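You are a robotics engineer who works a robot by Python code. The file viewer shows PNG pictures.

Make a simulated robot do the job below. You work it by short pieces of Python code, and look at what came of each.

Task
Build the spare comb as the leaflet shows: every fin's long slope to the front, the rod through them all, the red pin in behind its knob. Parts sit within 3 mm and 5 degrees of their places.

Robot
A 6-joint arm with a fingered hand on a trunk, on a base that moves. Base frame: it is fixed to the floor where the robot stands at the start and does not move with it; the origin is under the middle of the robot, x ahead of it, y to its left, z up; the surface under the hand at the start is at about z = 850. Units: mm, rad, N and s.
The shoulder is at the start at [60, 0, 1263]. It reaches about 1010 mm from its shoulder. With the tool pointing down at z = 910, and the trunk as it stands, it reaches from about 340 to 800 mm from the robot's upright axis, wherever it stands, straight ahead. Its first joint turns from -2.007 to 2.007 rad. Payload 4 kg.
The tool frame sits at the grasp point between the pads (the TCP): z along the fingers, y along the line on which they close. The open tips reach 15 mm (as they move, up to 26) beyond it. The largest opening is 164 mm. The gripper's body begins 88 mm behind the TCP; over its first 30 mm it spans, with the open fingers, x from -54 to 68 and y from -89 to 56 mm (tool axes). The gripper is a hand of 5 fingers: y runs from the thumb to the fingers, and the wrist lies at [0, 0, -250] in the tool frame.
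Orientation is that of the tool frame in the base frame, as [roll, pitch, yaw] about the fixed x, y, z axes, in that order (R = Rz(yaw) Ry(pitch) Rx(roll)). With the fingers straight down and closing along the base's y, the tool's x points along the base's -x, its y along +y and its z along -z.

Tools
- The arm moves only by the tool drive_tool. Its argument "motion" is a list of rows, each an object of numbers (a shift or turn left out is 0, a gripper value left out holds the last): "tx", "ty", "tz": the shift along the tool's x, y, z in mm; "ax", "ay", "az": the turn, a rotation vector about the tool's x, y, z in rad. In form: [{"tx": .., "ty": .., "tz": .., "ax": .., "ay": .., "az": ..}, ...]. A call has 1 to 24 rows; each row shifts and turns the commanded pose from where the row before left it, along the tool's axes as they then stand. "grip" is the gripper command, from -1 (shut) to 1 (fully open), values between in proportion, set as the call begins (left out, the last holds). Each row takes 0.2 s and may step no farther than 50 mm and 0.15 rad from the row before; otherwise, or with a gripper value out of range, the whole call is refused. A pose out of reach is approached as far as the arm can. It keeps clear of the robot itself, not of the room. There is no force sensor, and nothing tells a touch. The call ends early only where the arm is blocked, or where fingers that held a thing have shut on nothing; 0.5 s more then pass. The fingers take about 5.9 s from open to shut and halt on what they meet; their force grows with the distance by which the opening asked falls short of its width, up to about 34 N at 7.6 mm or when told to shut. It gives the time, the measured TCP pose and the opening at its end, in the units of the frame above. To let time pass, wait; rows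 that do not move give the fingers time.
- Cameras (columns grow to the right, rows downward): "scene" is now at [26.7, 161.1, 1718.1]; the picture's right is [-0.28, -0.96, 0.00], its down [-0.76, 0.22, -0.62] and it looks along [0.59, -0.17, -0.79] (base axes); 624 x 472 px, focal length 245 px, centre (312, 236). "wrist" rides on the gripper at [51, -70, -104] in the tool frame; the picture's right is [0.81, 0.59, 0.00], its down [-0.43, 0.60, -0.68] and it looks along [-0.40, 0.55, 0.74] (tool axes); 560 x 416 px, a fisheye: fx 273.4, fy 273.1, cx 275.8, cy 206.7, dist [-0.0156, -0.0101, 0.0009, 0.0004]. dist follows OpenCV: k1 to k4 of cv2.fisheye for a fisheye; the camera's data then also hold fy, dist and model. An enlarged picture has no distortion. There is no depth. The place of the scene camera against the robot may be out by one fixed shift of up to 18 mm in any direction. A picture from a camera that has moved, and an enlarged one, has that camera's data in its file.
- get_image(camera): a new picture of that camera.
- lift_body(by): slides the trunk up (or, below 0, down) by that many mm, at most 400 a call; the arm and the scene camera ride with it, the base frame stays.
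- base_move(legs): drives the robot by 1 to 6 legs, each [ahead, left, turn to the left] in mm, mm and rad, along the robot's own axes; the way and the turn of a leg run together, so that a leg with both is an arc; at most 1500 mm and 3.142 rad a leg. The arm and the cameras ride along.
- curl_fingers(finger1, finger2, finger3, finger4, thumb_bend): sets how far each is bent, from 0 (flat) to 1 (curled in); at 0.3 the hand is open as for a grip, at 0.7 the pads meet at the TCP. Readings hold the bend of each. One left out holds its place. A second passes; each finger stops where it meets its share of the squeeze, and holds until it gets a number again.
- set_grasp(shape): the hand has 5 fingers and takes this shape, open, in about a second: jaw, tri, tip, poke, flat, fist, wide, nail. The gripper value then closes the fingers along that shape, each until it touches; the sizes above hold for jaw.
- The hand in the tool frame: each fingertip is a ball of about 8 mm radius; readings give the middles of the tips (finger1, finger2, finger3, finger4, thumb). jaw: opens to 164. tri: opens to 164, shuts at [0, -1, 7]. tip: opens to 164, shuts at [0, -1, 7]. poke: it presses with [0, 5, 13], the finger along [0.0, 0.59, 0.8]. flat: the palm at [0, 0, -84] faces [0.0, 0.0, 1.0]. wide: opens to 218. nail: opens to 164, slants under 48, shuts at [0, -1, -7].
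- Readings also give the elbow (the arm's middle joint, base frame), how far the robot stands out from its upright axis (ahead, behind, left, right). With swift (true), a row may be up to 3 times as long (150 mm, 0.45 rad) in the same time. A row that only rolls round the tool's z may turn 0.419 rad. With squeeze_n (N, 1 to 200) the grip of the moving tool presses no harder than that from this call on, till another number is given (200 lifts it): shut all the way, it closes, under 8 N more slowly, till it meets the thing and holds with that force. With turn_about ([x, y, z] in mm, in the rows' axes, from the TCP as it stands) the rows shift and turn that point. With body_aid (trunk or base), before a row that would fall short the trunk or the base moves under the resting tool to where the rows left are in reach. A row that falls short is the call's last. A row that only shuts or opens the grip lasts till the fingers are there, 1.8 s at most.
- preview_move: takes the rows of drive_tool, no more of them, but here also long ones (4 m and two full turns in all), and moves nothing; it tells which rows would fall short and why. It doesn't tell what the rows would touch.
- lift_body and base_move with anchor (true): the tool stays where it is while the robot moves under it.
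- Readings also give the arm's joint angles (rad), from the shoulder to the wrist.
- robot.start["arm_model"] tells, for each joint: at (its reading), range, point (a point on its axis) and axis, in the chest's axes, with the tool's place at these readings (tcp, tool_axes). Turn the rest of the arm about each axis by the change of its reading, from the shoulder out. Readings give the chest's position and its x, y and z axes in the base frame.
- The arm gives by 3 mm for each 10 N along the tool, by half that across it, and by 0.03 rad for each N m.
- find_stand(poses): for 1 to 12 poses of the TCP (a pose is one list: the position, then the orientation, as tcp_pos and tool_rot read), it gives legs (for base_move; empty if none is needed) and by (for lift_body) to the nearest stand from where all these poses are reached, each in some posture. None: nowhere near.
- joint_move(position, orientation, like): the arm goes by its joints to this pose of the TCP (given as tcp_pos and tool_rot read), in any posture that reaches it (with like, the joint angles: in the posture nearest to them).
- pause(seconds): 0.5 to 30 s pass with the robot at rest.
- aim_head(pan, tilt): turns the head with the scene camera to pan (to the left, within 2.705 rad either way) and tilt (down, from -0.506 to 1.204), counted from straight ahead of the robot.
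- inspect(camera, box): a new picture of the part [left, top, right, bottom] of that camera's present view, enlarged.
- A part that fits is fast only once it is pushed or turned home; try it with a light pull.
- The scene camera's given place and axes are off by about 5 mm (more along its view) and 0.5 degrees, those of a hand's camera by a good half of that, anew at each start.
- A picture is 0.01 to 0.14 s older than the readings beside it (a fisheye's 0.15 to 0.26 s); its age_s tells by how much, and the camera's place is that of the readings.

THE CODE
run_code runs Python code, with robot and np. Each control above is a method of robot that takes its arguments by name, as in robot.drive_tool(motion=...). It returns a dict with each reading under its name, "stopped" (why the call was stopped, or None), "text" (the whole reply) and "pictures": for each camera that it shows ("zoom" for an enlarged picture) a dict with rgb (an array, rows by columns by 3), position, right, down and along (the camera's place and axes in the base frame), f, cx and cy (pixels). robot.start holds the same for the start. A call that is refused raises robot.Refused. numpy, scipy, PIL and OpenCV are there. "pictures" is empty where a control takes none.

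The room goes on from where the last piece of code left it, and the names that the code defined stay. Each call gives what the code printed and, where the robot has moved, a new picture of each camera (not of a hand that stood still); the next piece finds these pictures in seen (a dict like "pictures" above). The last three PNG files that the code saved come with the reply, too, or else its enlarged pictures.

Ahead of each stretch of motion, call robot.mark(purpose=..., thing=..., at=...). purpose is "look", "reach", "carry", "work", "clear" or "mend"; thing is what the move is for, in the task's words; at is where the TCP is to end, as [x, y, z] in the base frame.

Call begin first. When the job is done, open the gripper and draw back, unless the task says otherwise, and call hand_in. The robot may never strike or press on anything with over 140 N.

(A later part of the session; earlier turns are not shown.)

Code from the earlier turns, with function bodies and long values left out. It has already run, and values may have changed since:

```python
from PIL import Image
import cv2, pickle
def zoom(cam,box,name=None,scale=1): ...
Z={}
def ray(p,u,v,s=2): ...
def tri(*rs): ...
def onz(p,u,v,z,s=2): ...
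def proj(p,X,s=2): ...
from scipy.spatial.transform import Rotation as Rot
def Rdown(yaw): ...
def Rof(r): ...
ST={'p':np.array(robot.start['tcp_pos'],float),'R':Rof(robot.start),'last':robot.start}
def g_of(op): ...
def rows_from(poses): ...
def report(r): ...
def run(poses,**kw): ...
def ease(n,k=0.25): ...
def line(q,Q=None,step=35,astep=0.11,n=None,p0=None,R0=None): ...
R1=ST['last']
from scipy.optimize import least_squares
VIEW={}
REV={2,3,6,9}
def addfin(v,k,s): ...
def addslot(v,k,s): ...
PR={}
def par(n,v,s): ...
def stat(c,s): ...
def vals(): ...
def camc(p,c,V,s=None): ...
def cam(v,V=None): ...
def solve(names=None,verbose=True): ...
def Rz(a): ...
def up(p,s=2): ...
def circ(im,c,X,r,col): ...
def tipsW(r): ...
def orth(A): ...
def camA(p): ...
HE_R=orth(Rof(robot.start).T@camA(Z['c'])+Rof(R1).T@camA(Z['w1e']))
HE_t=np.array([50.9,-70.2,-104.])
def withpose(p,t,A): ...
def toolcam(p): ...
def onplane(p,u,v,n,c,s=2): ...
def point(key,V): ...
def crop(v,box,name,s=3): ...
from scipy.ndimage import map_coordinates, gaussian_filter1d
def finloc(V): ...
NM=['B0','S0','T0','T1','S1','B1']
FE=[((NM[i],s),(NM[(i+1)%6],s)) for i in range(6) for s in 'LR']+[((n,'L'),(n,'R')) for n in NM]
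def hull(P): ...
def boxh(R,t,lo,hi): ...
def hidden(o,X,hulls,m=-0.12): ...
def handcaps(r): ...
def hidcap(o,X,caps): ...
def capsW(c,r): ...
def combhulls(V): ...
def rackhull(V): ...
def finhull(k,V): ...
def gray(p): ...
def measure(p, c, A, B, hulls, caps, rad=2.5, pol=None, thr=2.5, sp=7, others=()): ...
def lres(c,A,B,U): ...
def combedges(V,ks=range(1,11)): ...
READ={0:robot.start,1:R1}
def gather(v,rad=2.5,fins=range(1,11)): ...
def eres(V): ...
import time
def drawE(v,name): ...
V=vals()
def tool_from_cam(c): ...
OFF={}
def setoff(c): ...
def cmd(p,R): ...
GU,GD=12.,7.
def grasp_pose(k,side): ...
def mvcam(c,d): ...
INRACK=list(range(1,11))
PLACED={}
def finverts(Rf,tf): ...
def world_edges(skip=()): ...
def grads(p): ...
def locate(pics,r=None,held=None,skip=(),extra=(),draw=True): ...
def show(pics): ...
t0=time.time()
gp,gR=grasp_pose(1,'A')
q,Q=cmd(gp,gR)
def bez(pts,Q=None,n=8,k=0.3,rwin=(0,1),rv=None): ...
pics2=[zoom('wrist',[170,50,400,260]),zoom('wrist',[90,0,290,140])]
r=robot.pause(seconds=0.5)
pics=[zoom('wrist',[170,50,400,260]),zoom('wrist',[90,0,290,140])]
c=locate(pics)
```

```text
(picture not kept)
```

```python
def hold(P,n=2): return P+[P[-1]]*n
def still(n=1): return [(ST['p'].copy(),ST['R'].copy())]*n
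def rackpose(k):
    x,y,yaw,_=V['fin%d'%k];return Rz(yaw+(np.pi if k in REV else 0)),np.array([x,y,V['rackz'][0]])
def fitfin(pics,c,Rf,tf,r=None,others=(),rads=(12,8,5,3,2),sig=(3,3,3,.06,.06,.06),wrist=True):
    r=r or ST['last'];caps=capsW(c,r) if wrist else [];piv=tf+Rf@np.array([10,0,58.]);d=np.zeros(6)
    def pose(d):
        dR=Rot.from_rotvec(d[3:]).as_matrix();return dR@Rf,piv+d[:3]+dR@(tf-piv)
    C=[withpose(p,c['position'],camA(c)) for p in pics]
    for rad in rads:
        Vt=finverts(*pose(d));H=[hull(list(Vt.values()))];M=[]
        for i,p in enumerate(pics):
            a=p['rgb'].astype(float);pp={'g':(a[...,0]-a[...,2])*(1.5 if rad>4 else 1)+(0 if rad>4 else .6)*gray(p)}
            for e0,e1 in FE:
                if e0[0]==e1[0]=='T0': continue
                U=measure(pp,C[i],Vt[e0],Vt[e1],H,caps,rad,thr=7,others=others)
                if len(U): M.append((i,e0,e1,U))
        def f(d):
            Vt=finverts(*pose(d))
            return np.concatenate([lres(C[i],Vt[a],Vt[b],U)/(max(.6,rad/3)*max(1,np.sqrt(len(U)/3))) for i,a,b,U in M]+[d/np.array(sig)])
        s=least_squares(f,d,x_scale=[1,1,1,.01,.01,.01],loss='cauchy');d=s.x
    Vt=finverts(*pose(d));ee=np.concatenate([lres(C[i],Vt[a],Vt[b],U) for i,a,b,U in M]);sd=np.sqrt(np.diag(np.linalg.inv(s.jac.T@s.jac)))
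    print('fin fit: d',d[:3],'deg',np.degrees(d[3:]),'sd',sd[:3],np.degrees(sd[3:]),'n',len(ee),'good',np.mean(abs(ee)<1.5).round(2))
    FIT.update(n=len(ee),good=np.mean(abs(ee)<1.5))
    for i,p in enumerate(pics):
        if 'im' not in p: p['im']=up(p)
        for j,a,b,U in M:
            if j==i:
                for u,e in zip(U,lres(C[i],Vt[a],Vt[b],U)): cv2.circle(p['im'],(int(u[0]),int(u[1])),2,(0,255,255) if abs(e)<1.5 else (255,0,255),-1)
    return pose(d)
FIT={}
def inhand(c,Rf,tf):
    t,Rt=tool_from_cam(c);return Rt.T@Rf,Rt.T@(tf-t)
q,Q=cmd(gp,gR)
r=run(line(q,Q,n=3))
r=run(still(2),grip=-1,squeeze_n=15);print(r['fingertips'],r['bend'])
pics=[zoom('wrist',[170,50,400,260]),zoom('wrist',[90,0,290,140])]
c=locate(pics,skip=[1]);setoff(c)
Rf,tf=fitfin(pics,c,*rackpose(1),others=[rackhull(V),finhull(2,V)]);HELD=inhand(c,Rf,tf);print(HELD)
show(pics[:1])
```

```text
t 9.5 tcp [662.5, 220.6, 935.2] err [-3.06 -0.53  1.34] rot err mrad [-0.73  1.13 -0.22] open 14.8 stopped None
t 10.9 tcp [662.3, 220.4, 935.2] err [-3.26 -0.73  1.34] rot err mrad [-0.73  1.13 -0.22] open 5.5 stopped None
[[101.6, -33.2, -1.9], [6.2, 7.3, 6.8], [-6.4, 7.1, 5.7], [-102.2, -33.4, -1.7], [0.1, -10.0, 5.7]] [0.15, 0.69, 0.69, 0.14, 0.68]
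locate: d [-0.07 -1.18  0.84] [0.43 0.24 2.02] sd [0.08 0.05 0.04] n 468 good 0.97
tool seen [662.79 219.94 935.7 ] off [-2.77 -1.18  1.84] rot off mrad [-0.29  1.41  2.41]
fin fit: d [0.18 0.11 1.06] deg [ 0.05 -0.43  0.11] sd [0.12 0.14 0.17] [0.13 0.2  0.15] n 75 good 1.0
(array([[-1.  ,  0.  ,  0.01],
       [ 0.  ,  1.  ,  0.  ],
       [-0.01,  0.  , -1.  ]]), array([11.28, -1.22, 64.31]))
at 11 s; pictures: scene, wrist, a.png
```

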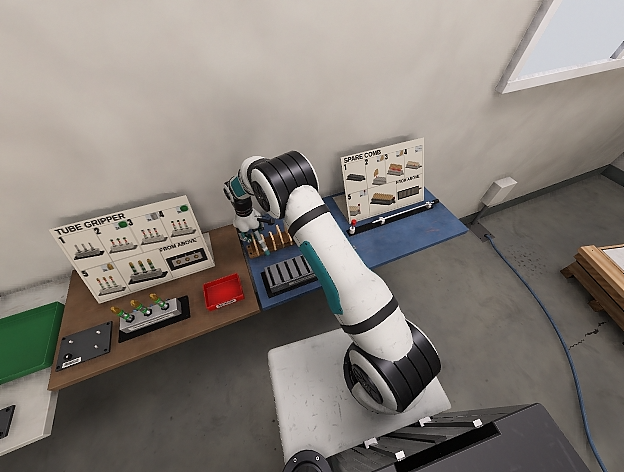

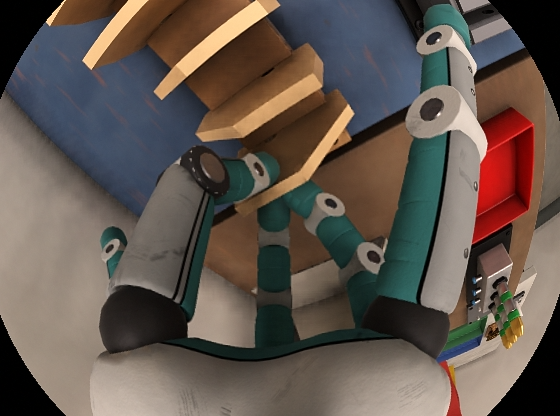

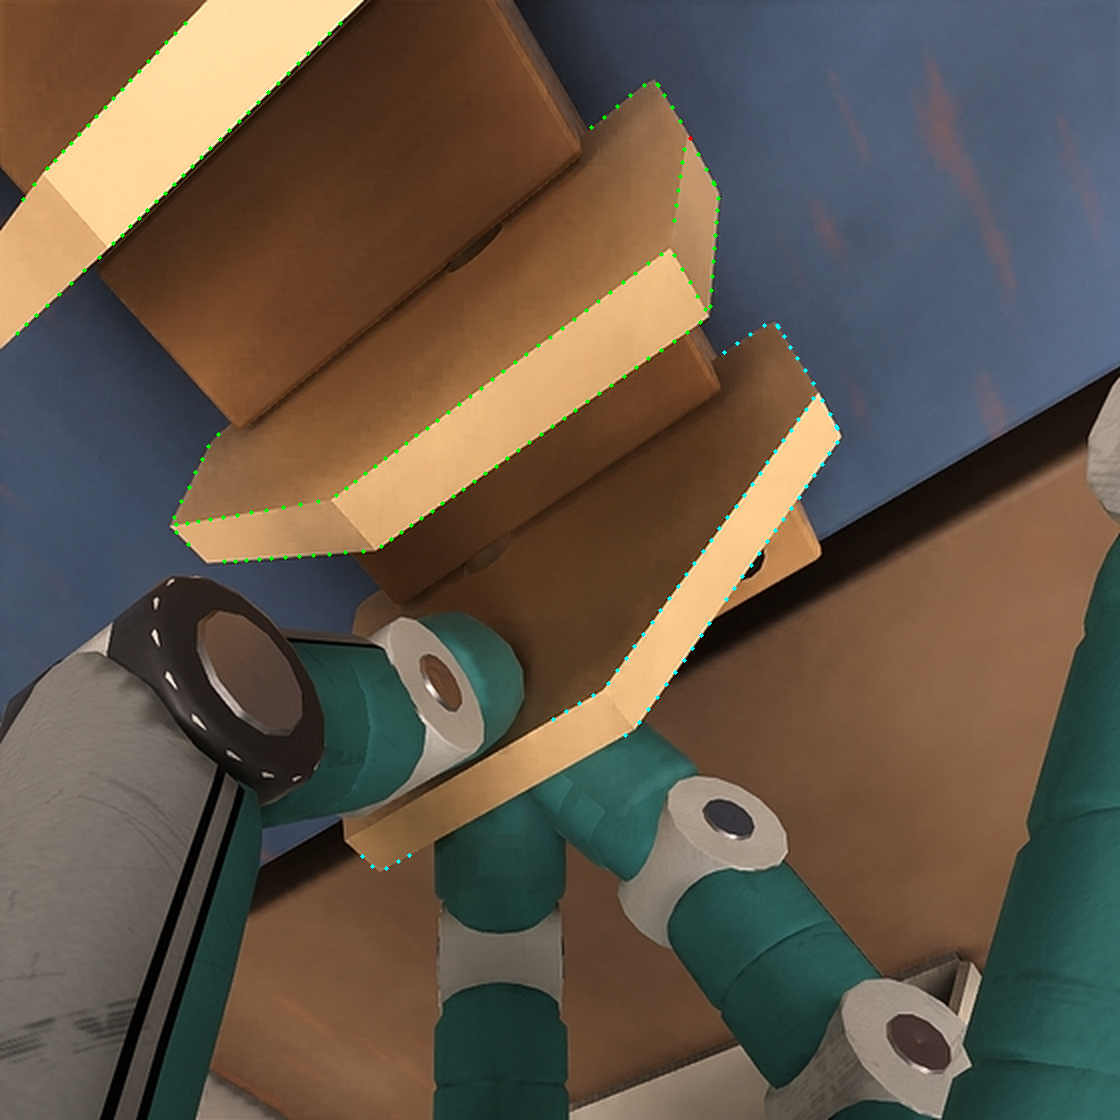

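```python
def poly(pts,rads):
    pts=[np.array(p,float) for p in pts];out=[pts[0]]
    for i in range(1,len(pts)-1):
        a,b,c=pts[i-1],pts[i],pts[i+1];r0,r1=rads[i-1] if np.ndim(rads[i-1]) else (rads[i-1],)*2
        s=b+(a-b)/np.linalg.norm(a-b)*min(r0,np.linalg.norm(out[-1]-b));e=b+(c-b)/np.linalg.norm(c-b)*min(r1,np.linalg.norm(c-b)*(1 if i==len(pts)-2 else .5))
        out+=[(1-t)**2*s+2*t*(1-t)*b+t*t*e for t in np.linspace(0,1,25)]
    out.append(pts[-1]);P=np.array(out);L=np.r_[0,np.cumsum(np.linalg.norm(np.diff(P,axis=0),axis=1)+1e-9)]
    return P,L
def path(pts,rads,Q=None,n=10,k=.35,rwin=(0,1),rv=None,S=None,F=None):
    P,L=poly([ST['p']]+list(pts),rads);R=ST['R'];Q=R if Q is None else Q
    big=np.zeros(3) if rv is None else np.array(rv,float)
    sm=Rot.from_matrix(Q@(Rot.from_rotvec(big).as_matrix()@R).T).as_rotvec()
    S=ease(n,k) if S is None else S
    F=np.clip((S-rwin[0])/(rwin[1]-rwin[0]),0,1) if F is None else F
    return [(np.array([np.interp(s*L[-1],L,P[:,j]) for j in range(3)]),(Rot.from_rotvec(sm*f)*Rot.from_rotvec(big*f)).as_matrix()@R) for s,f in zip(S,F)]
RC=Rz(V['comb'][3]);TC=V['comb'][:3].copy()
def slotpose(k,h): return RC,TC+RC@np.array([0,-(k-1)*V['comb'][4],h])
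def tool_for(Rf,tf,H):
    Rt=Rf@H[0].T;return tf-Rt@H[1],Rt
def check_slot(k,boxes=([150,40,400,260],[110,0,300,130],[270,0,440,150])):
    global HELD,pics,c,Rf,tf
    pics=[zoom('wrist',b) for b in boxes]
    ct=toolcam(pics[0])
    c=locate(pics,held=HELD);setoff(c);t,Rt=tool_from_cam(c)
    oth=combhulls(V)+[hull(list(finverts(*PLACED[j]).values())) for j in PLACED]
    Rf,tf=fitfin(pics[:1],c,Rt@HELD[0],t+Rt@HELD[1],others=oth);HELD=inhand(c,Rf,tf)
    e=RC.T@(tf-slotpose(k,0)[1]);a=np.degrees(Rot.from_matrix(RC.T@Rf).as_rotvec())
    print('fin foot against slot',k,e,'deg',a,'in hand',HELD[1]);return e,a
INRACK.remove(1)
tp,tR=tool_for(*slotpose(1,9),HELD);q,Q=cmd(tp,tR)
robot.mark(purpose='carry',thing='first fin',at=(tp-[0,0,35]).tolist())
p=ST['p'];zt=q[2]+14
r=run(hold(path([[p[0],p[1],zt],[q[0],q[1],zt],q],[(36,50),(50,14)],Q,n=12,rwin=(.2,.9))))
check_slot(1);show(pics)
```

```text
t 14.0 tcp [496.8, 185.6, 977.9] err [-2.41  0.73  1.27] rot err mrad [-5.22  6.15  4.1 ] open 5.3 stopped None
locate: d [ 1.55 -1.47  0.51] [ 1.6   4.64 -0.77] sd [0.12 0.15 0.05] n 1271 good 0.92
tool seen [497.87 183.58 978.05] off [-1.33 -1.29  1.42] rot off mrad [-1.88 10.56  2.41]
fin fit: d [-0.14  0.56 -0.04] deg [-1.42 -0.59 -0.08] sd [0.14 0.18 0.25] [0.12 0.23 0.14] n 92 good 1.0
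fin foot against slot 1 [ 1.19 -1.2   8.6 ] deg [-1.51  0.09 -0.09] in hand [10.91 -2.13 64.4 ]
at 14 s; pictures: scene, wrist, a.png, b.png, c.png
```

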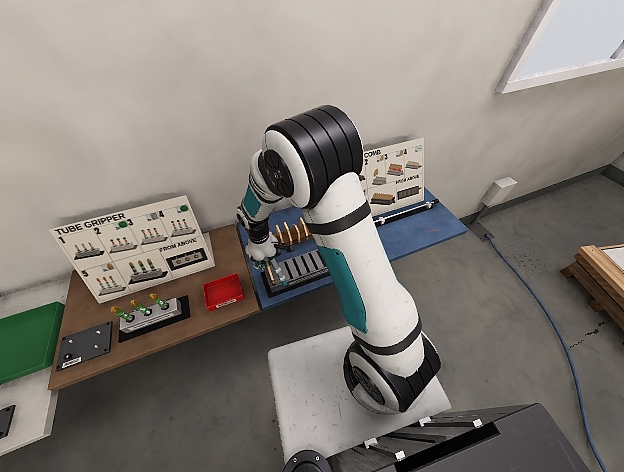

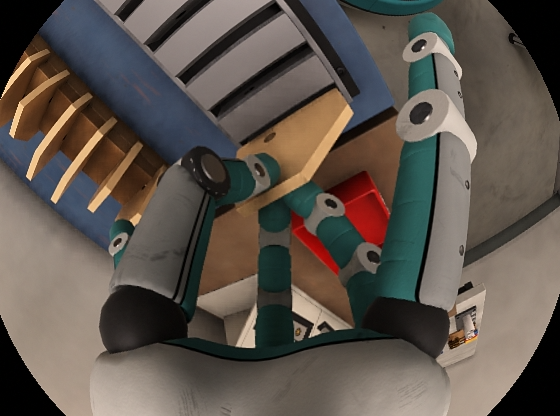

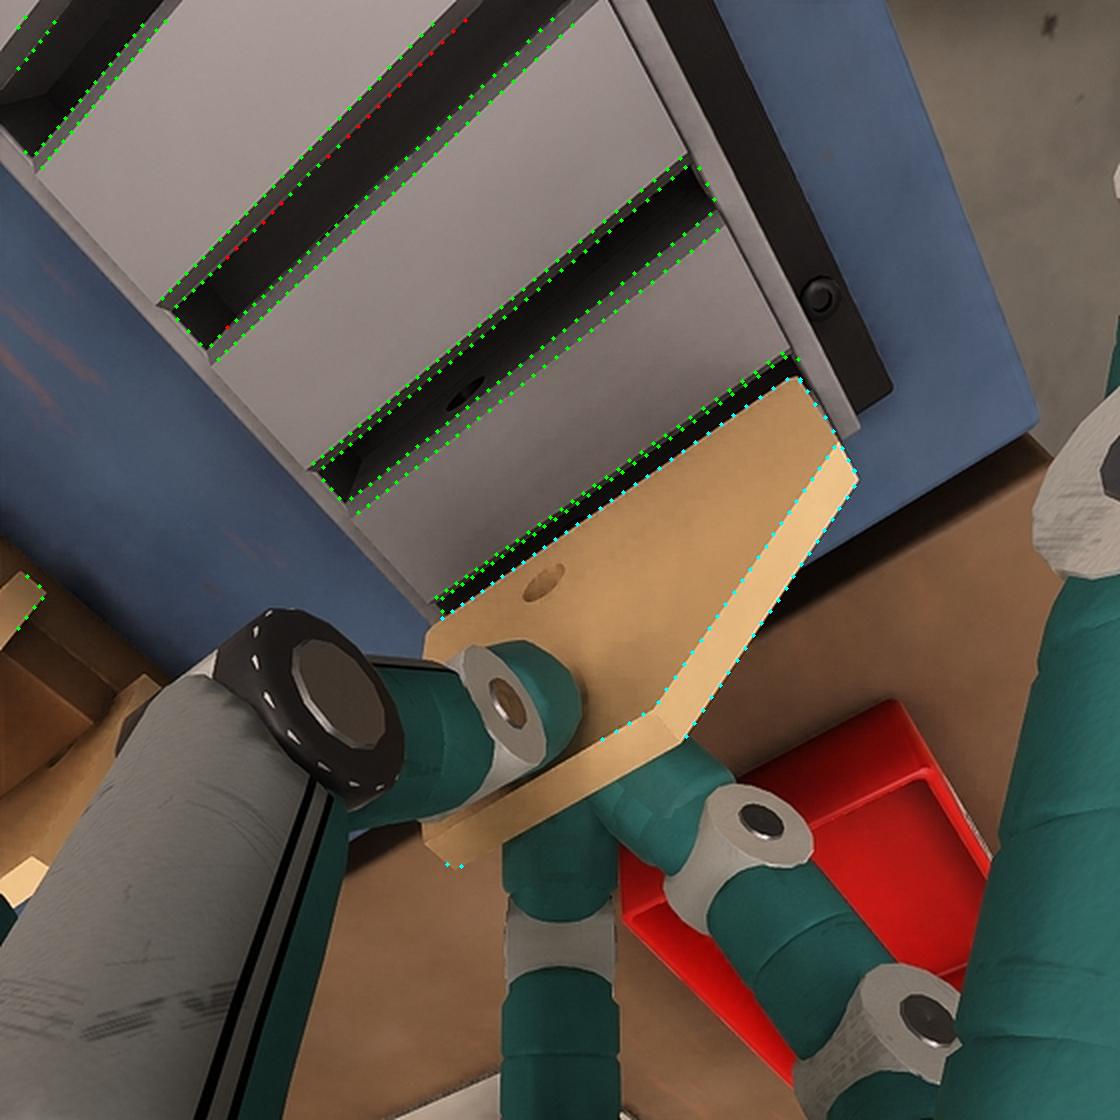

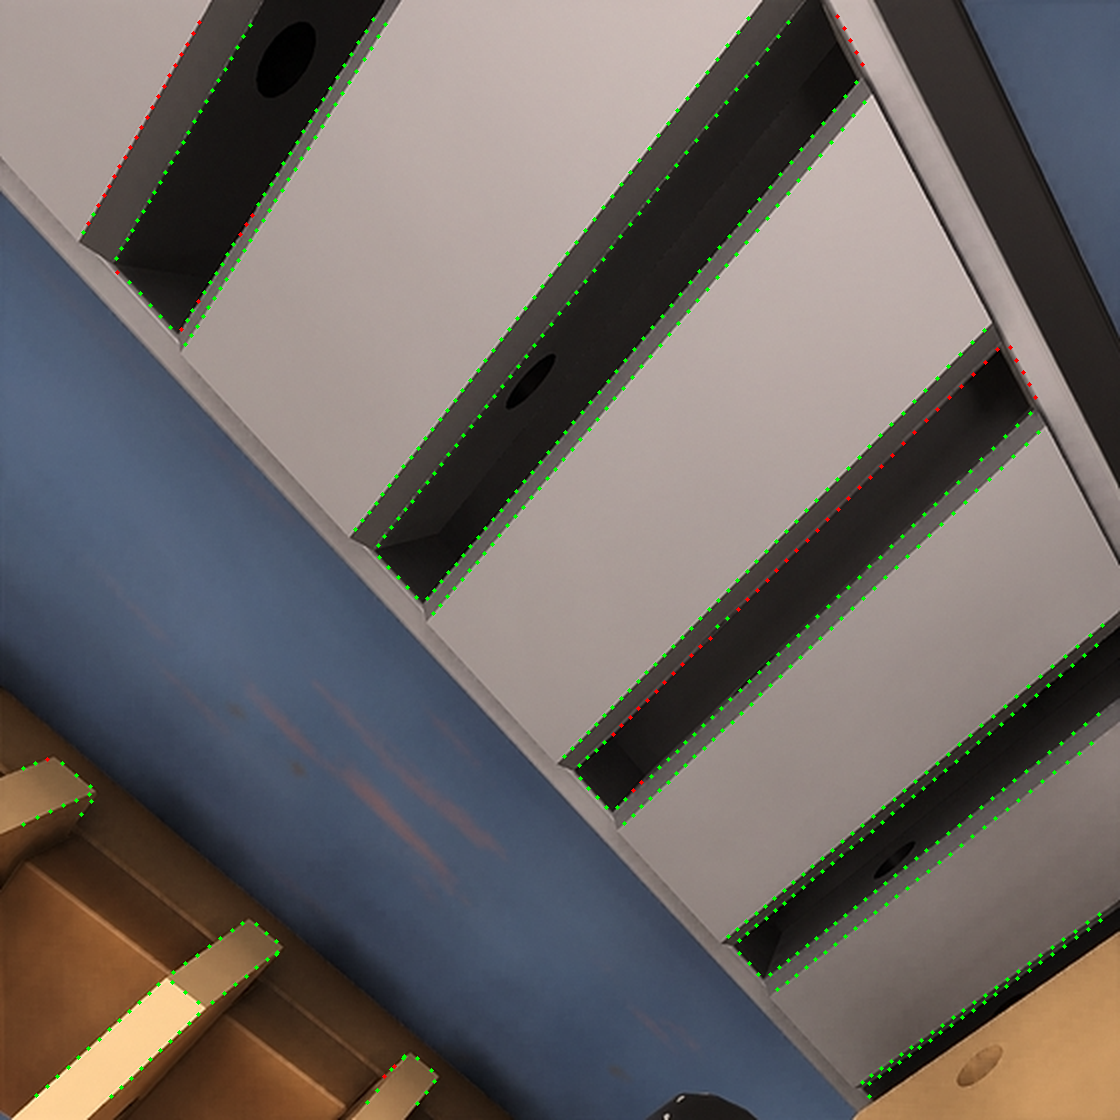

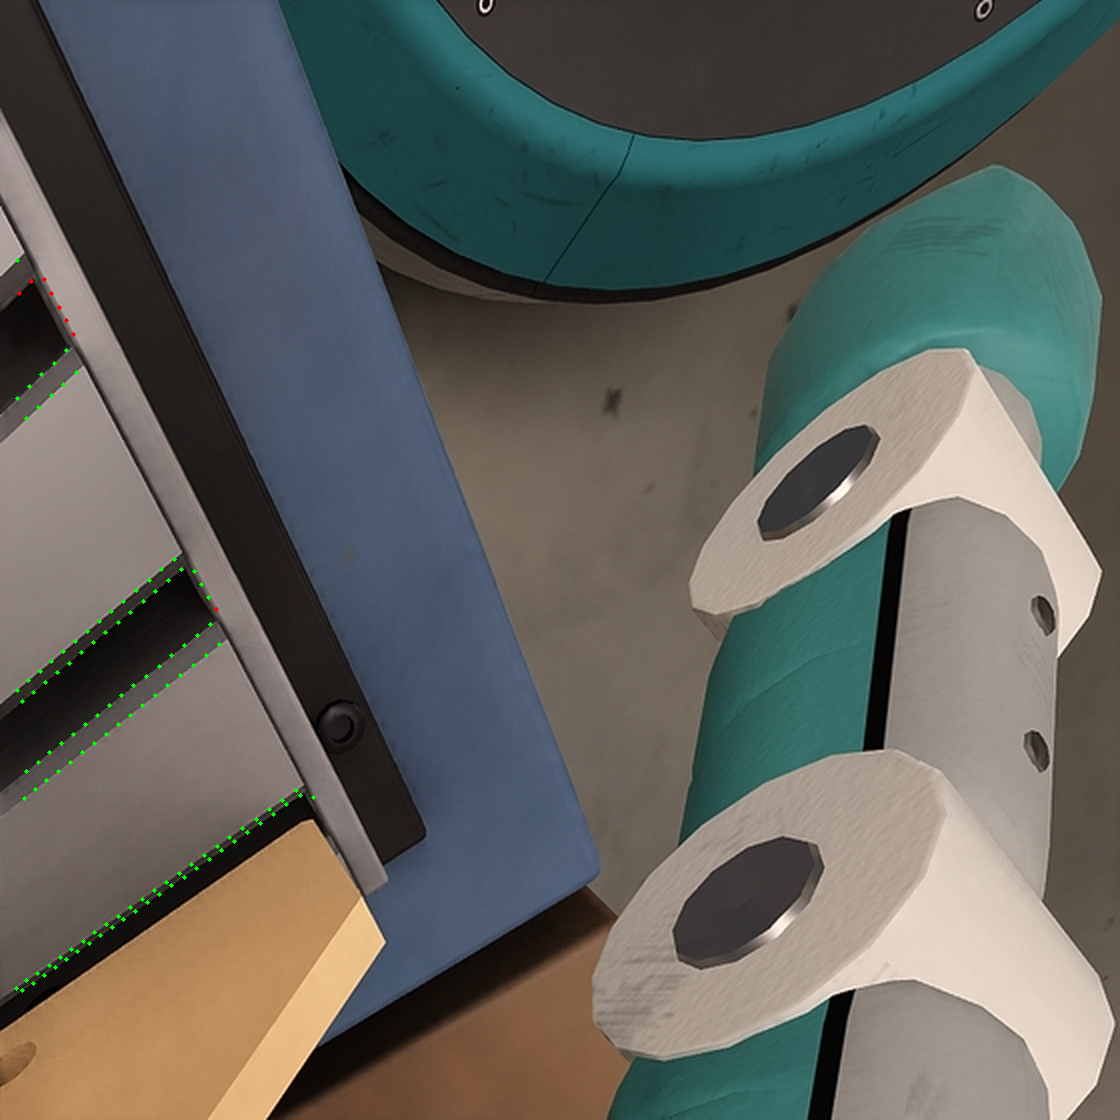

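```python
def inC(X): return RC.T@(np.array(X)-TC)
def combplane(p,u,v,b): return inC(onplane(p,u,v,RC[:,1],RC[:,1]@TC+b))
pt=V['comb'][4]
print('hole5R',combplane(pics[1]['c'],286,60,-4*pt-3.8),'hole4R',combplane(pics[1]['c'],531,381,-3*pt-3.8),'hole2L',combplane(pics[1]['c'],894,860,-pt+3.8))
print('floor',inC(onplane(pics[1]['c'],443,535,RC[:,0],RC[:,0]@TC+41.2)))
print('holes w0a',combplane(cam('w0a'),648,787,-8*pt+3.8),combplane(cam('w0a'),786,942,-7*pt+3.8),combplane(cam('w0a'),494,617,-9*pt+3.8))
X=onplane(pics[0]['c'],544,582,Rf[:,1],Rf[:,1]@tf-3.5);print('fin hole',Rf.T@(X-tf))
for i,n in enumerate(['w2a','w2b','w2c']): Z[n]=pics[i];VIEW[n]=('wrist',2)
READ[2]=ST['last']
def initstation(v,c):
    s=VIEW[v][1];par('st_wrist%d'%s,np.zeros(6),[.8,.8,.8,.002,.002,.002]);A=camA(Z[v])
    PR['st_wrist%d'%s][0]=np.r_[A.T@(c['position']-Z[v]['position']),Rot.from_matrix(A.T@camA(c)).as_rotvec()]-PR['wrist'][0]
initstation('w2a',c)
print('rail outer',inC(onz(pics[0]['c'],200,383,TC[2]-2.8)),inC(onz(pics[0]['c'],757,215,TC[2]-2.8)),inC(onz(pics[0]['c'],860,428,TC[2]-2.8)))
crop('w2a',(620,120,900,460),'a.png',3);crop('w2b',(300,480,680,860),'b.png',3)
```

```text
hole5R [  12.03 -139.98  -12.42] hole4R [  11.9  -105.94  -12.12] hole2L [ 12.34 -30.25 -12.96]
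floor [  41.2  -105.62  -26.81]
holes w0a [  11.97 -268.56  -13.  ] [  12.12 -234.52  -12.94] [  12.02 -302.61  -12.72]
fin hole [11.78 -3.5  12.49]
rail outer [ 46.46 -61.5   -2.8 ] [-45.67 -25.64  -2.8 ] [-45.02  15.37  -2.8 ]
at 14 s; pictures: a.png, b.png
```

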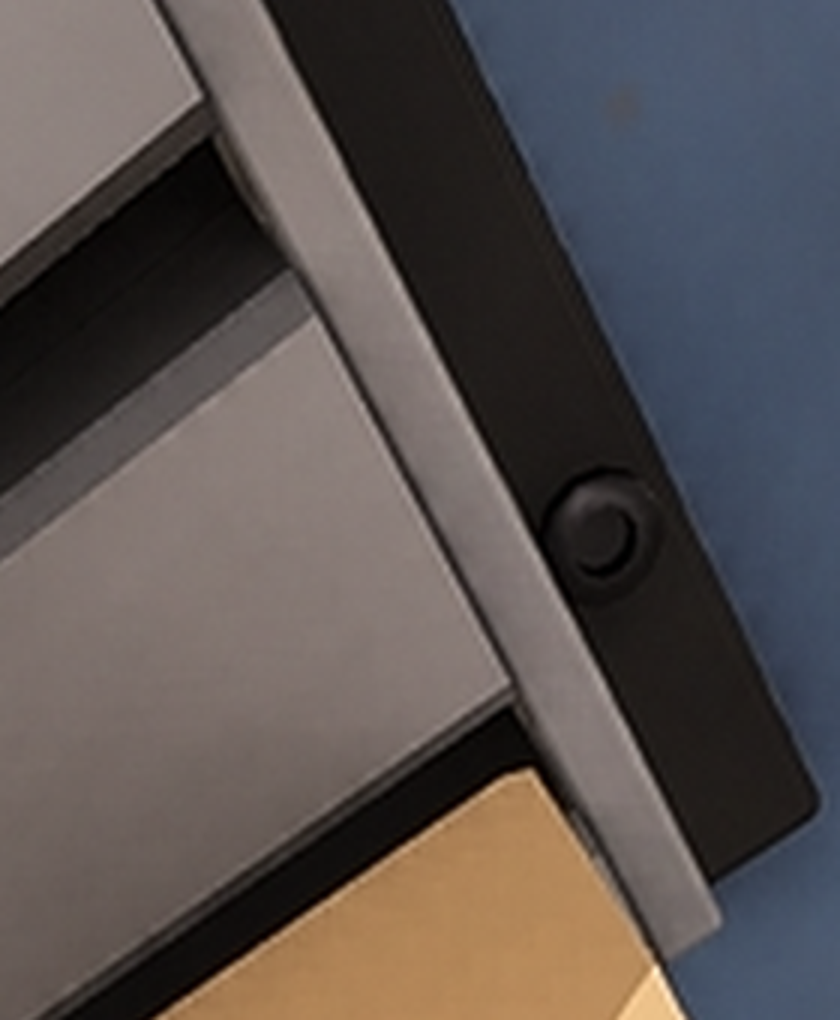

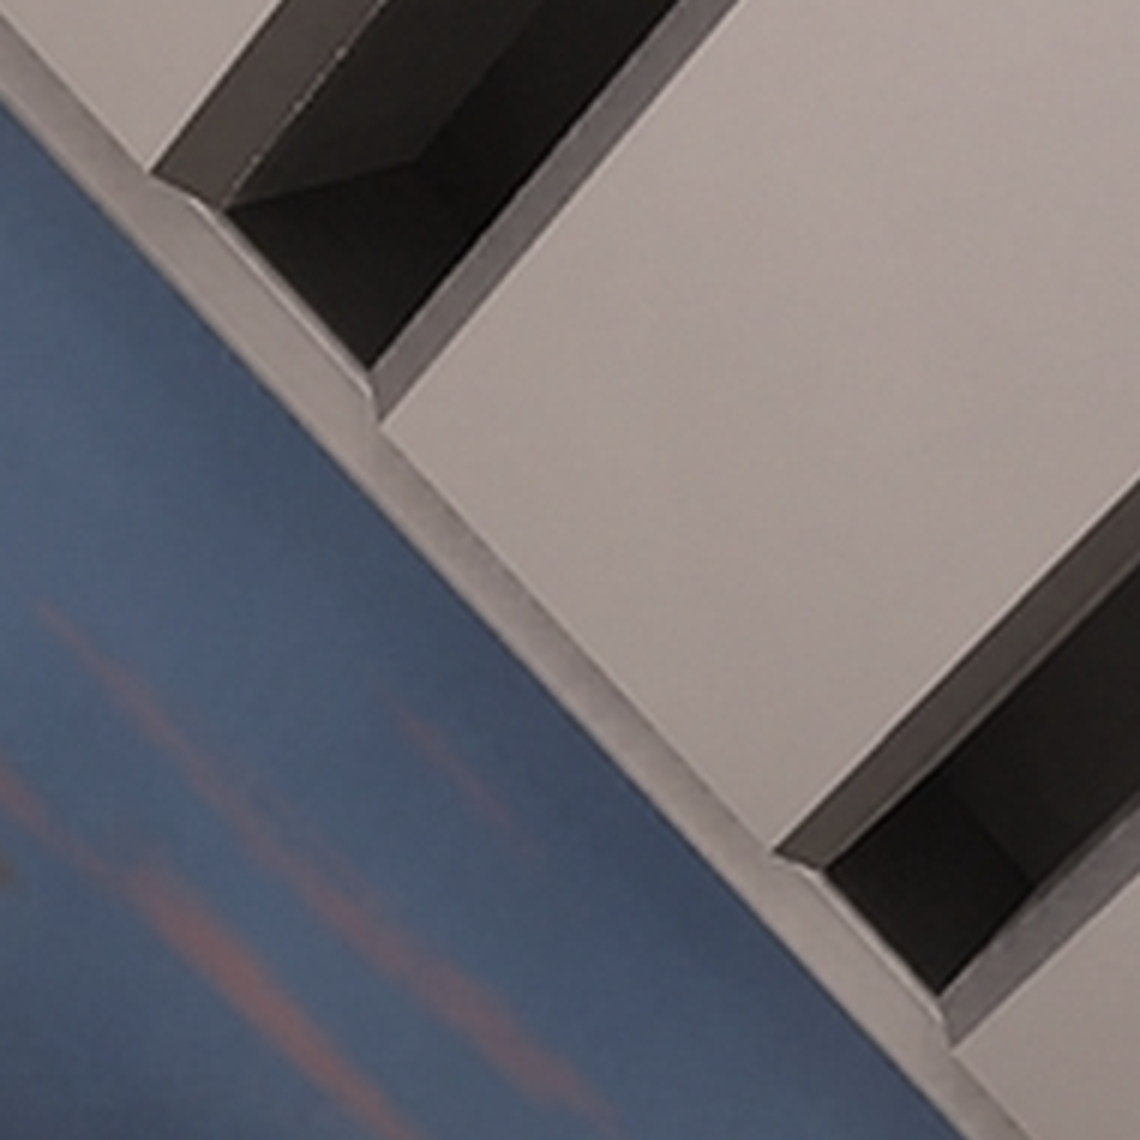

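```python
par('rail',[46,3.0,3.0],[1,1,1])
_point1=point
def point(key,V):
    if key[0]=='out':
        _,k,e=key;x,y,z,yaw,pt,L,w=V['comb']
        return np.array([x,y,z])+Rz(yaw)@np.array([V['rail'][0]*(1 if e=='B' else -1),np.clip(-(k-1.5)*pt,-9*pt-13,13),-V['rail'][1]])
    if key[0]=='inn':
        _,k,s,e=key;x,y,z,yaw,pt,L,w=V['comb']
        return np.array([x,y,z])+Rz(yaw)@np.array([(L/2+V['cham'][0])*(1 if e=='B' else -1),-(k-1)*pt+3.6*(1 if s=='L' else -1),-V['rail'][2]])
    return _point1(key,V)
def combedges(V):
    R=Rz(V['comb'][3]);ea,eb=R[:,0],R[:,1];E=[]
    for k in range(1,11):
        for s,sg in (('L',1),('R',-1)): E+=[(('slot',k,s,'F'),('slot',k,s,'B'),sg*eb,'top'),(('low',k,s,'F'),('low',k,s,'B'),sg*eb,'low')]
        for e,sg in (('B',1),('F',-1)):
            E+=[(('inn',k,'L',e),('inn',k,'R',e),sg*ea,'rail'),(('out',k,e),('out',k+1,e),-sg*ea,'out')]
            if k<10: E+=[(('slot',k,'R',e),('slot',k+1,'L',e),-sg*ea,'end')]
    return E
def combhulls(V):
    x,y,z,yaw,pt,L,w=V['comb'];ca,cb,ch=V['cham'];R=Rz(yaw);t=np.array([x,y,z]);H=[]
    for k in range(0,11):
        b0=-(k-1)*pt-w/2;b1=-k*pt+w/2
        if k==0:b0=b1+8
        if k==10:b1=b0-8
        H.append(hull([t+R@np.array([a,b,c]) for a in (-L/2,L/2) for b,c in [(b0,0),(b1,0),(b0+cb,-ch),(b1-cb,-ch),(b0+cb,-30),(b1-cb,-30)]]))
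    for s in (-1,1): H.append(boxh(R,t,(s*(L/2+ca),-9*pt-16,-30),(s*V['rail'][0],16,-max(V['rail'][1:]))))
    return H
def usable(A,B,pol,tag,o,far=420):
    d=o-(A+B)/2
    if np.linalg.norm(d)>far: return False
    if pol is None: return True
    s=(d@pol)/d[2]
    return {'end':s<-.25,'top':not(.42<s<.95),'low':s<.42,'rail':abs(s)>.2,'out':s>-.01}[tag]
def world_edges(skip=()):
    E=[]
    for k in INRACK:
        if k in skip: continue
        for e0,e1 in FE:
            if e0[0]==e1[0]=='T0': continue
            E.append((point(('fin',k,*e0),V),point(('fin',k,*e1),V),None,('r',k)))
    o=ST['p']+ST['R']@HE_t
    for ka,kb,pol,tag in combedges(V):
        A,B=point(ka,V),point(kb,V)
        if usable(A,B,pol,tag,o): E.append((A,B,pol,tag))
    return E
def gather(v,rad=2.5,fins=range(1,11),oth=()):
    V=vals();c=cam(v);caps=capsW(c,READ[VIEW[v][1]]) if VIEW[v][0]=='wrist' else []
    FH={k:finhull(k,V) for k in fins};CH=combhulls(V);out=[]
    for k in fins:
        for e0,e1 in FE:
            if e0[0]=='T0' and e1[0]=='T0' and k not in REV: continue
            ka,kb=('fin',k,*e0),('fin',k,*e1)
            U=measure(Z[v],c,point(ka,V),point(kb,V),[FH[k]],caps,rad,thr=7,others=[FH[j] for j in fins if j!=k]+[rackhull(V)]+list(oth))
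            if len(U): out.append((v,ka,kb,U))
    for ka,kb,pol,tag in combedges(V):
        A,B=point(ka,V),point(kb,V)
        if not usable(A,B,pol,tag,c['position'],900): continue
        U=measure(Z[v],c,A,B,CH,caps,rad,pol,thr=4,others=oth)
        if len(U): out.append((v,ka,kb,U))
    return out
addslot('w2b',4,'RB 350 537;LB 427 622');addslot('w2b',3,'RB 558 764;LB 617 830');addslot('w2a',2,'RF 687 153;LF 726 225');addslot('w2a',1,'RF 790 349')
HH=[hull(list(finverts(Rf,tf).values()))]
EOBS=sum([gather(v) for v in ['w0a','w0b','w0c','w0d','w1a','w1c','w1d']],[])+sum([gather(v,fins=range(2,11),oth=HH) for v in ['w2a','w2b','w2c']],[])
solve()
V=vals();RC=Rz(V['comb'][3]);TC=V['comb'][:3].copy()
drawE('w2a','a.png')
check_slot(1,boxes=([150,40,400,260],[110,0,340,140]));Image.fromarray(pics[1]['im']).save('b.png')
```

```text
wrist [-0.0152, -0.0006, -0.0007, -0.0007, 0.0021, 0.0002] +- [0.3, 0.2998, 0.2999, 0.0013, 0.0019, 0.002]
scene [6.4506, 6.0494, -7.1965, -0.0044, -0.0026, -0.003] +- [1.7213, 1.3112, 2.378, 0.0021, 0.0025, 0.0027]
shape [81.5464, 7.0918, 29.2597, 34.5595, 65.1608, -5.1417, 34.9057, -41.0715, 41.0531] +- [0.229, 0.0211, 0.0983, 0.1725, 0.1884, 0.028, 0.099, 0.1156, 0.1169]
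comb [484.3941, 181.6874, 904.54, 0.1099, 34.1153, 82.2086, 11.6913] +- [0.7152, 0.7565, 0.8954, 0.0024, 0.0943, 0.2338, 0.0344]
rackz [869.4647] +- [0.9711]
fin1 [650.8914, 218.1005, 0.1104, 0.0017] +- [0.8464, 0.911, 0.0025, 0.0009]
fin2 [654.7868, 182.4327, 0.1105, 0.0011] +- [0.8064, 0.8597, 0.0025, 0.0007]
fin3 [658.7038, 146.7086, 0.1104, 0.0013] +- [0.7744, 0.8182, 0.0025, 0.0007]
fin4 [662.777, 111.1018, 0.1096, -0.0004] +- [0.7516, 0.7879, 0.0025, 0.0006]
fin5 [666.6875, 75.5788, 0.1124, -0.0043] +- [0.7376, 0.7692, 0.0025, 0.001]
fin6 [670.5274, 39.6393, 0.1108, -0.0004] +- [0.7343, 0.7646, 0.0026, 0.0012]
fin7 [674.55, 3.9796, 0.1115, -0.0015] +- [0.7411, 0.7708, 0.0025, 0.0014]
fin8 [678.4789, -31.7207, 0.1119, -0.0015] +- [0.7578, 0.7884, 0.0025, 0.0011]
fin9 [682.2068, -67.4989, 0.1112, -0.0001] +- [0.7834, 0.818, 0.0025, 0.0008]
fin10 [686.4509, -103.0656, 0.109, -0.0009] +- [0.8176, 0.8648, 0.0033, 0.0014]
st_scene0 [0.0279, 0.0259, -0.0312, -0.0002, -0.0001, -0.0001] +- [0.7986, 0.7986, 0.7987, 0.002, 0.002, 0.002]
st_wrist0 [0.3296, -1.7542, 0.4504, -0.0016, -0.0001, -0.0001] +- [0.7223, 0.7116, 0.7643, 0.0013, 0.0012, 0.0011]
st_scene1 [0.0, 0.0, 0.0, -0.0, 0.0, 0.0] +- [0.25, 0.25, 0.25, 0.0007, 0.0007, 0.0007]
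st_wrist1 [0.3356, 1.2731, -0.1248, -0.0004, -0.0006, -0.0004] +- [0.6437, 0.6642, 0.5942, 0.0013, 0.0012, 0.0012]
cham [0.2552, 2.0634, 2.9893] +- [0.027, 0.0104, 0.0274]
st_wrist2 [-0.8508, 0.1849, -0.3197, 0.002, 0.0011, 0.0006] +- [0.5916, 0.6095, 0.5381, 0.0013, 0.0012, 0.0012]
rail [45.7875, 3.6153, 3.184] +- [0.1365, 0.1931, 0.0637]
rms 1.7258466849819833
('w0b', ('slot', 1, 'R', 'B'), 631.0, 993.0) [-7.15  1.93]
('w0b', ('slot', 1, 'L', 'B'), 660.0, 1023.0) [-6.96  1.29]
('w0b', ('slot', 2, 'R', 'B'), 540.0, 903.0) [-5.63  1.91]
('w0b', ('slot', 2, 'L', 'B'), 571.0, 934.0) [-5.21  2.51]
('w0b', ('slot', 3, 'R', 'B'), 443.0, 805.0) [-5.16  2.81]
('w0b', ('slot', 3, 'L', 'B'), 476.0, 839.0) [-4.24  2.93]
('w0b', ('slot', 4, 'R', 'B'), 339.0, 701.0) [-5.58  1.76]
('w0b', ('slot', 4, 'L', 'B'), 375.0, 737.0) [-4.85  2.71]
('w0b', ('slot', 5, 'R', 'B'), 226.0, 587.0) [-5.91  1.75]
('w0b', ('slot', 6, 'R', 'B'), 103.0, 461.0) [-6.35  3.58]
('w0b', ('slot', 6, 'L', 'B'), 145.0, 511.0) [-4.83 -2.64]
('e', ('slot', 10, 'L', 'B'), 761.0, 167.0) [-4.93 -3.07]
('e', ('slot', 9, 'L', 'B'), 606.0, 221.0) [-6.15 -3.46]
('w0a', ('low', 9, 'L', 'B'), 511, 938) [-4.07 -0.06]
locate: d [ 0.55 -1.29 -0.1 ] [1.91 2.77 0.58] sd [0.15 0.12 0.05] n 1280 good 0.95
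tool seen [496.97 183.85 977.54] off [-2.24 -1.02  0.91] rot off mrad [-1.58  8.68  3.76]
fin fit: d [ 0.07  0.19 -0.44] deg [-0.01  0.03  0.01] sd [0.15 0.19 0.25] [0.12 0.23 0.14] n 92 good 1.0
fin foot against slot 1 [ 0.85 -1.17  8.35] deg [-1.51  0.01 -0.04] in hand [10.84 -1.95 64.83]
at 14 s; pictures: a.png, b.png
```

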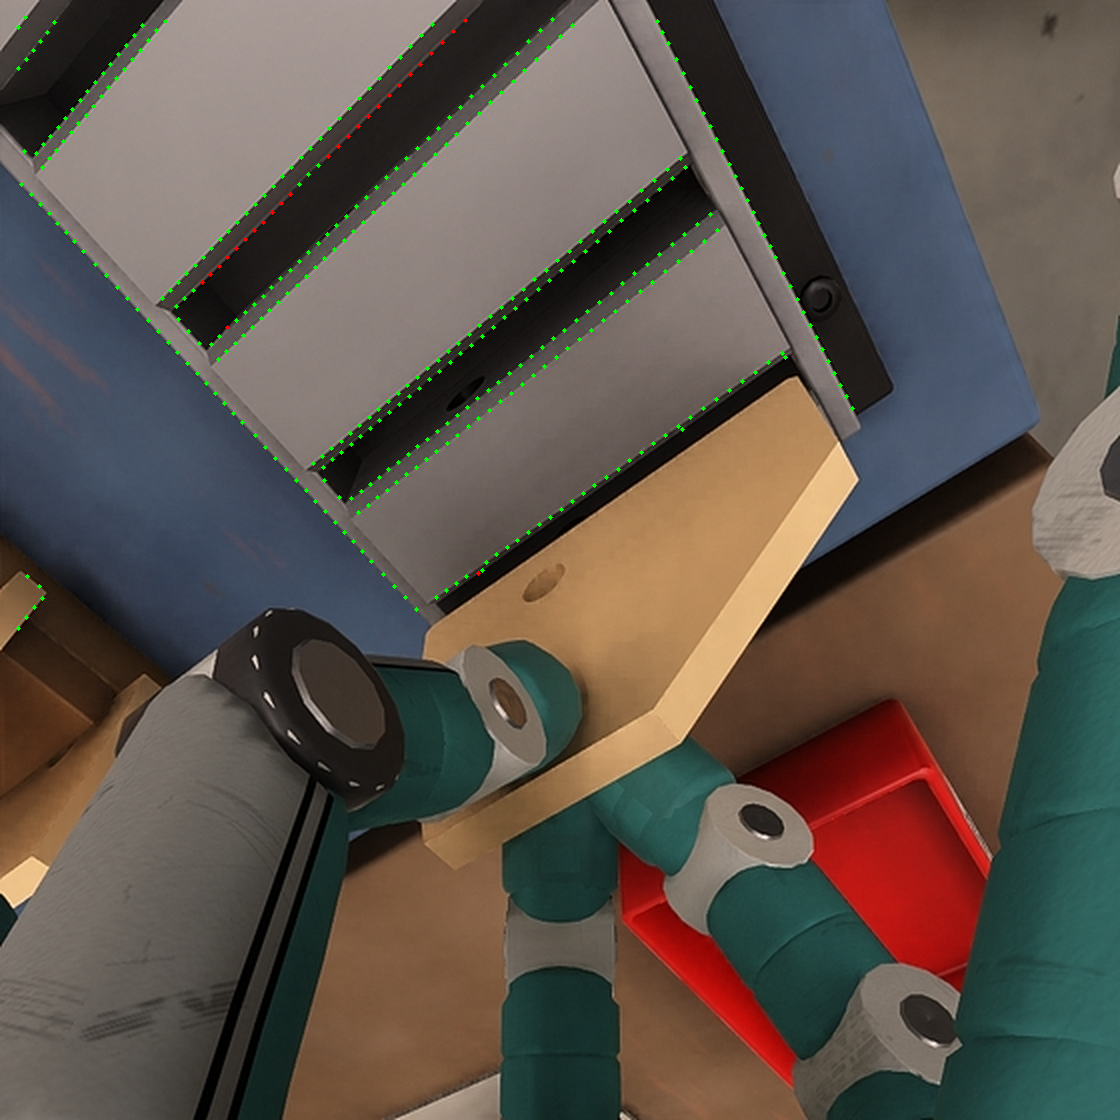

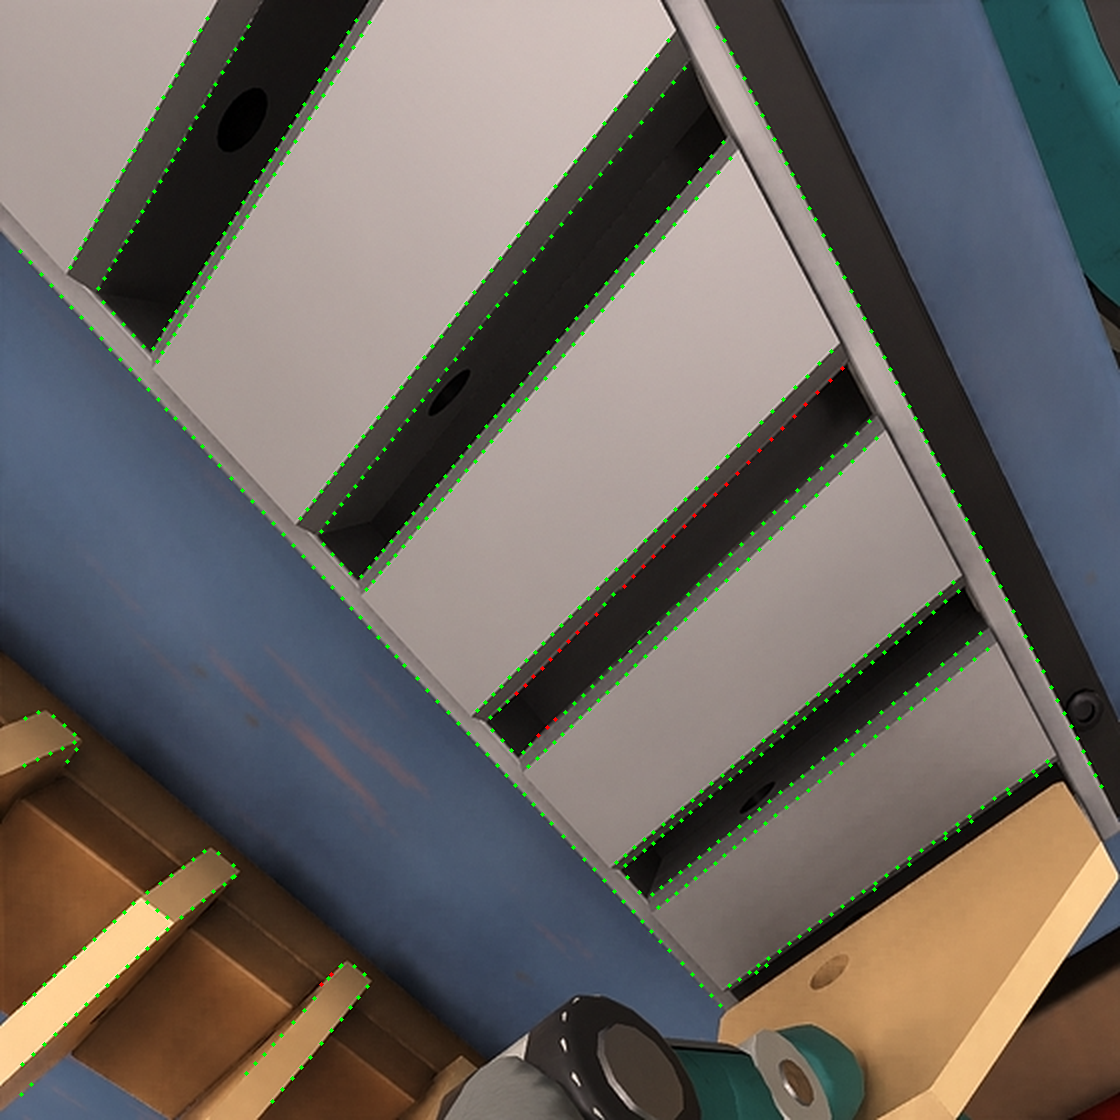

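```python
def ins(k,hs): return [cmd(*tool_for(*slotpose(k,h),HELD)) for h in hs]
BX=([150,40,400,260],[110,0,340,140])
r=run(hold(ins(1,[5,2,-1,-4,-7,-10]),1))
check_slot(1,BX);show(pics[:1])
```

```text
t 15.7 tcp [496.1, 182.4, 959.6] err [-2.3  -1.85  1.3 ] rot err mrad [-5.52 -1.71  3.03] open 5.3 stopped None
locate: d [ 0.38 -0.93 -0.41] [0.75 0.74 0.82] sd [0.21 0.11 0.08] n 1167 good 0.99
tool seen [496.34 182.55 959.31] off [-2.06 -1.69  1.  ] rot off mrad [-4.18 -1.6   2.6 ]
fin fit: d [-0.1  -0.03  0.09] deg [0.63 0.22 0.18] sd [0.15 0.2  0.24] [0.24 0.29 0.23] n 59 good 1.0
fin foot against slot 1 [ 0.49 -0.31 -9.91] deg [ 0.44 -0.42  0.11] in hand [11.1  -1.34 64.72]
at 16 s; pictures: scene, wrist, a.png
```

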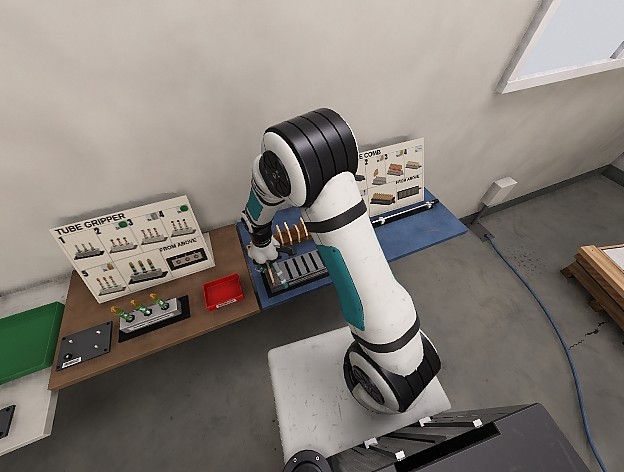

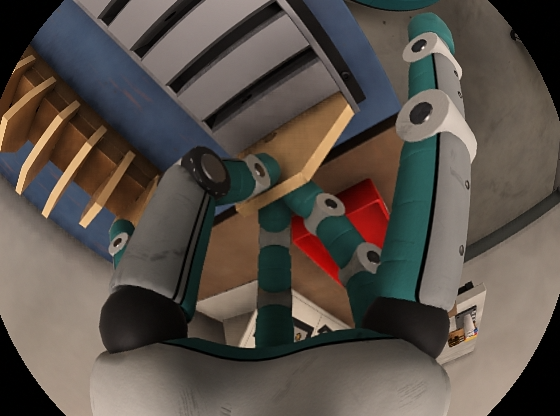

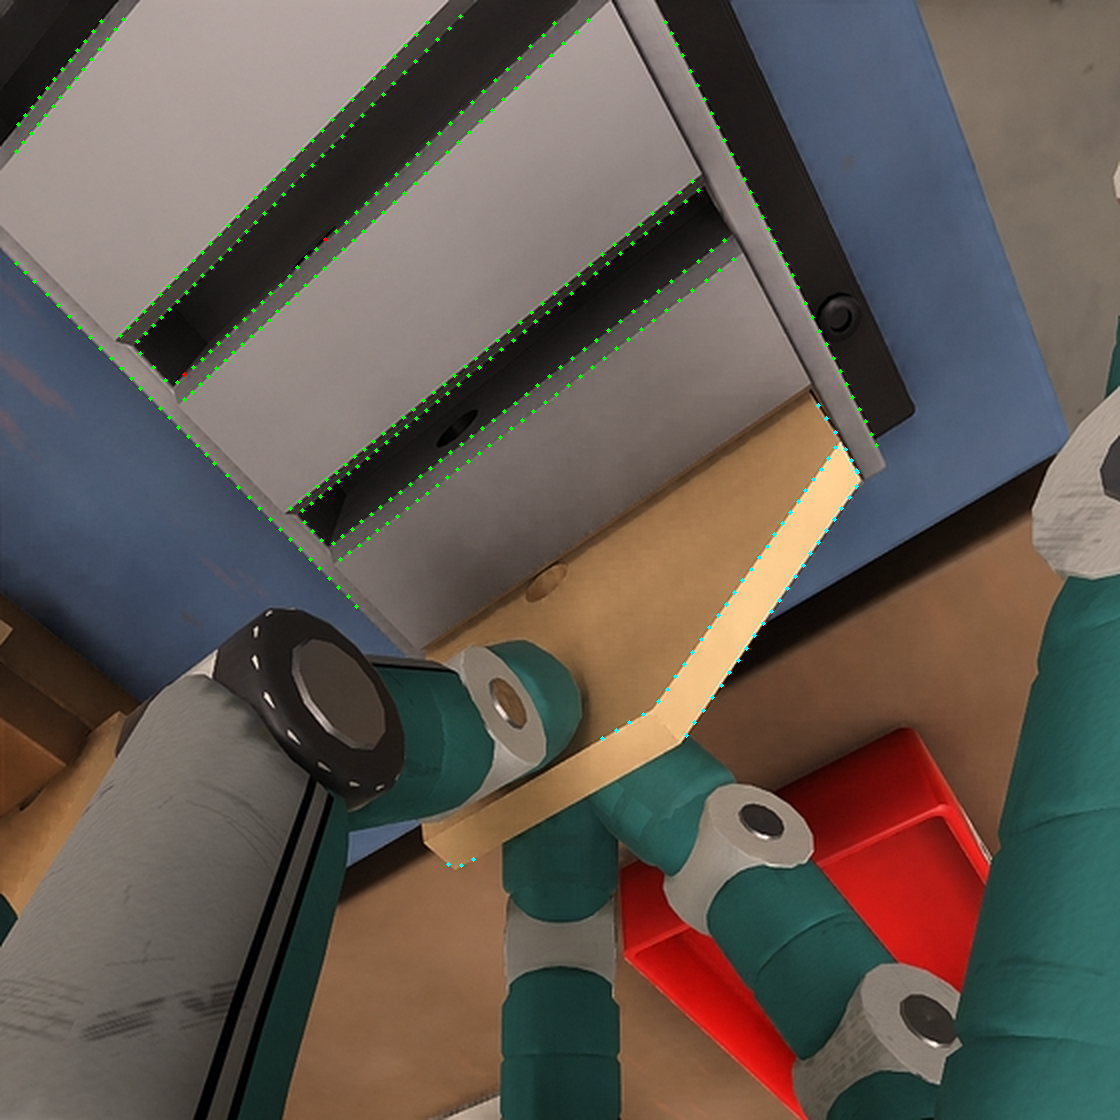

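```python
r=run(hold(ins(1,[-15,-20,-24,-26.5,-28.5]),1))
check_slot(1,BX);show(pics[:1]);print(r['fingertips'])
```

```text
t 17.3 tcp [495.4, 184.0, 943.6] err [-2.9  -1.02  3.98] rot err mrad [ 4.19 -1.93  4.91] open 5.3 stopped None
locate: d [ 0.54 -0.26 -0.42] [0.94 3.47 0.11] sd [0.15 0.13 0.07] n 1087 good 0.99
tool seen [496.11 183.64 943.02] off [-2.19 -1.38  3.39] rot off mrad [5.78 1.16 4.8 ]
fin fit: d [0.01 0.56 0.57] deg [-1.93 -0.05 -0.09] sd [0.16 0.21 0.25] [0.25 0.35 0.26] n 58 good 1.0
fin foot against slot 1 [ -0.3   -0.43 -25.47] deg [-1.34  0.26  0.04] in hand [11.2  -2.71 64.08]
[[98.7, -31.9, -0.3], [6.2, 8.0, 7.6], [-5.9, 7.9, 7.2], [-99.2, -31.9, 0.3], [0.5, -8.3, 5.4]]
at 17 s; pictures: scene, wrist, a.png
```

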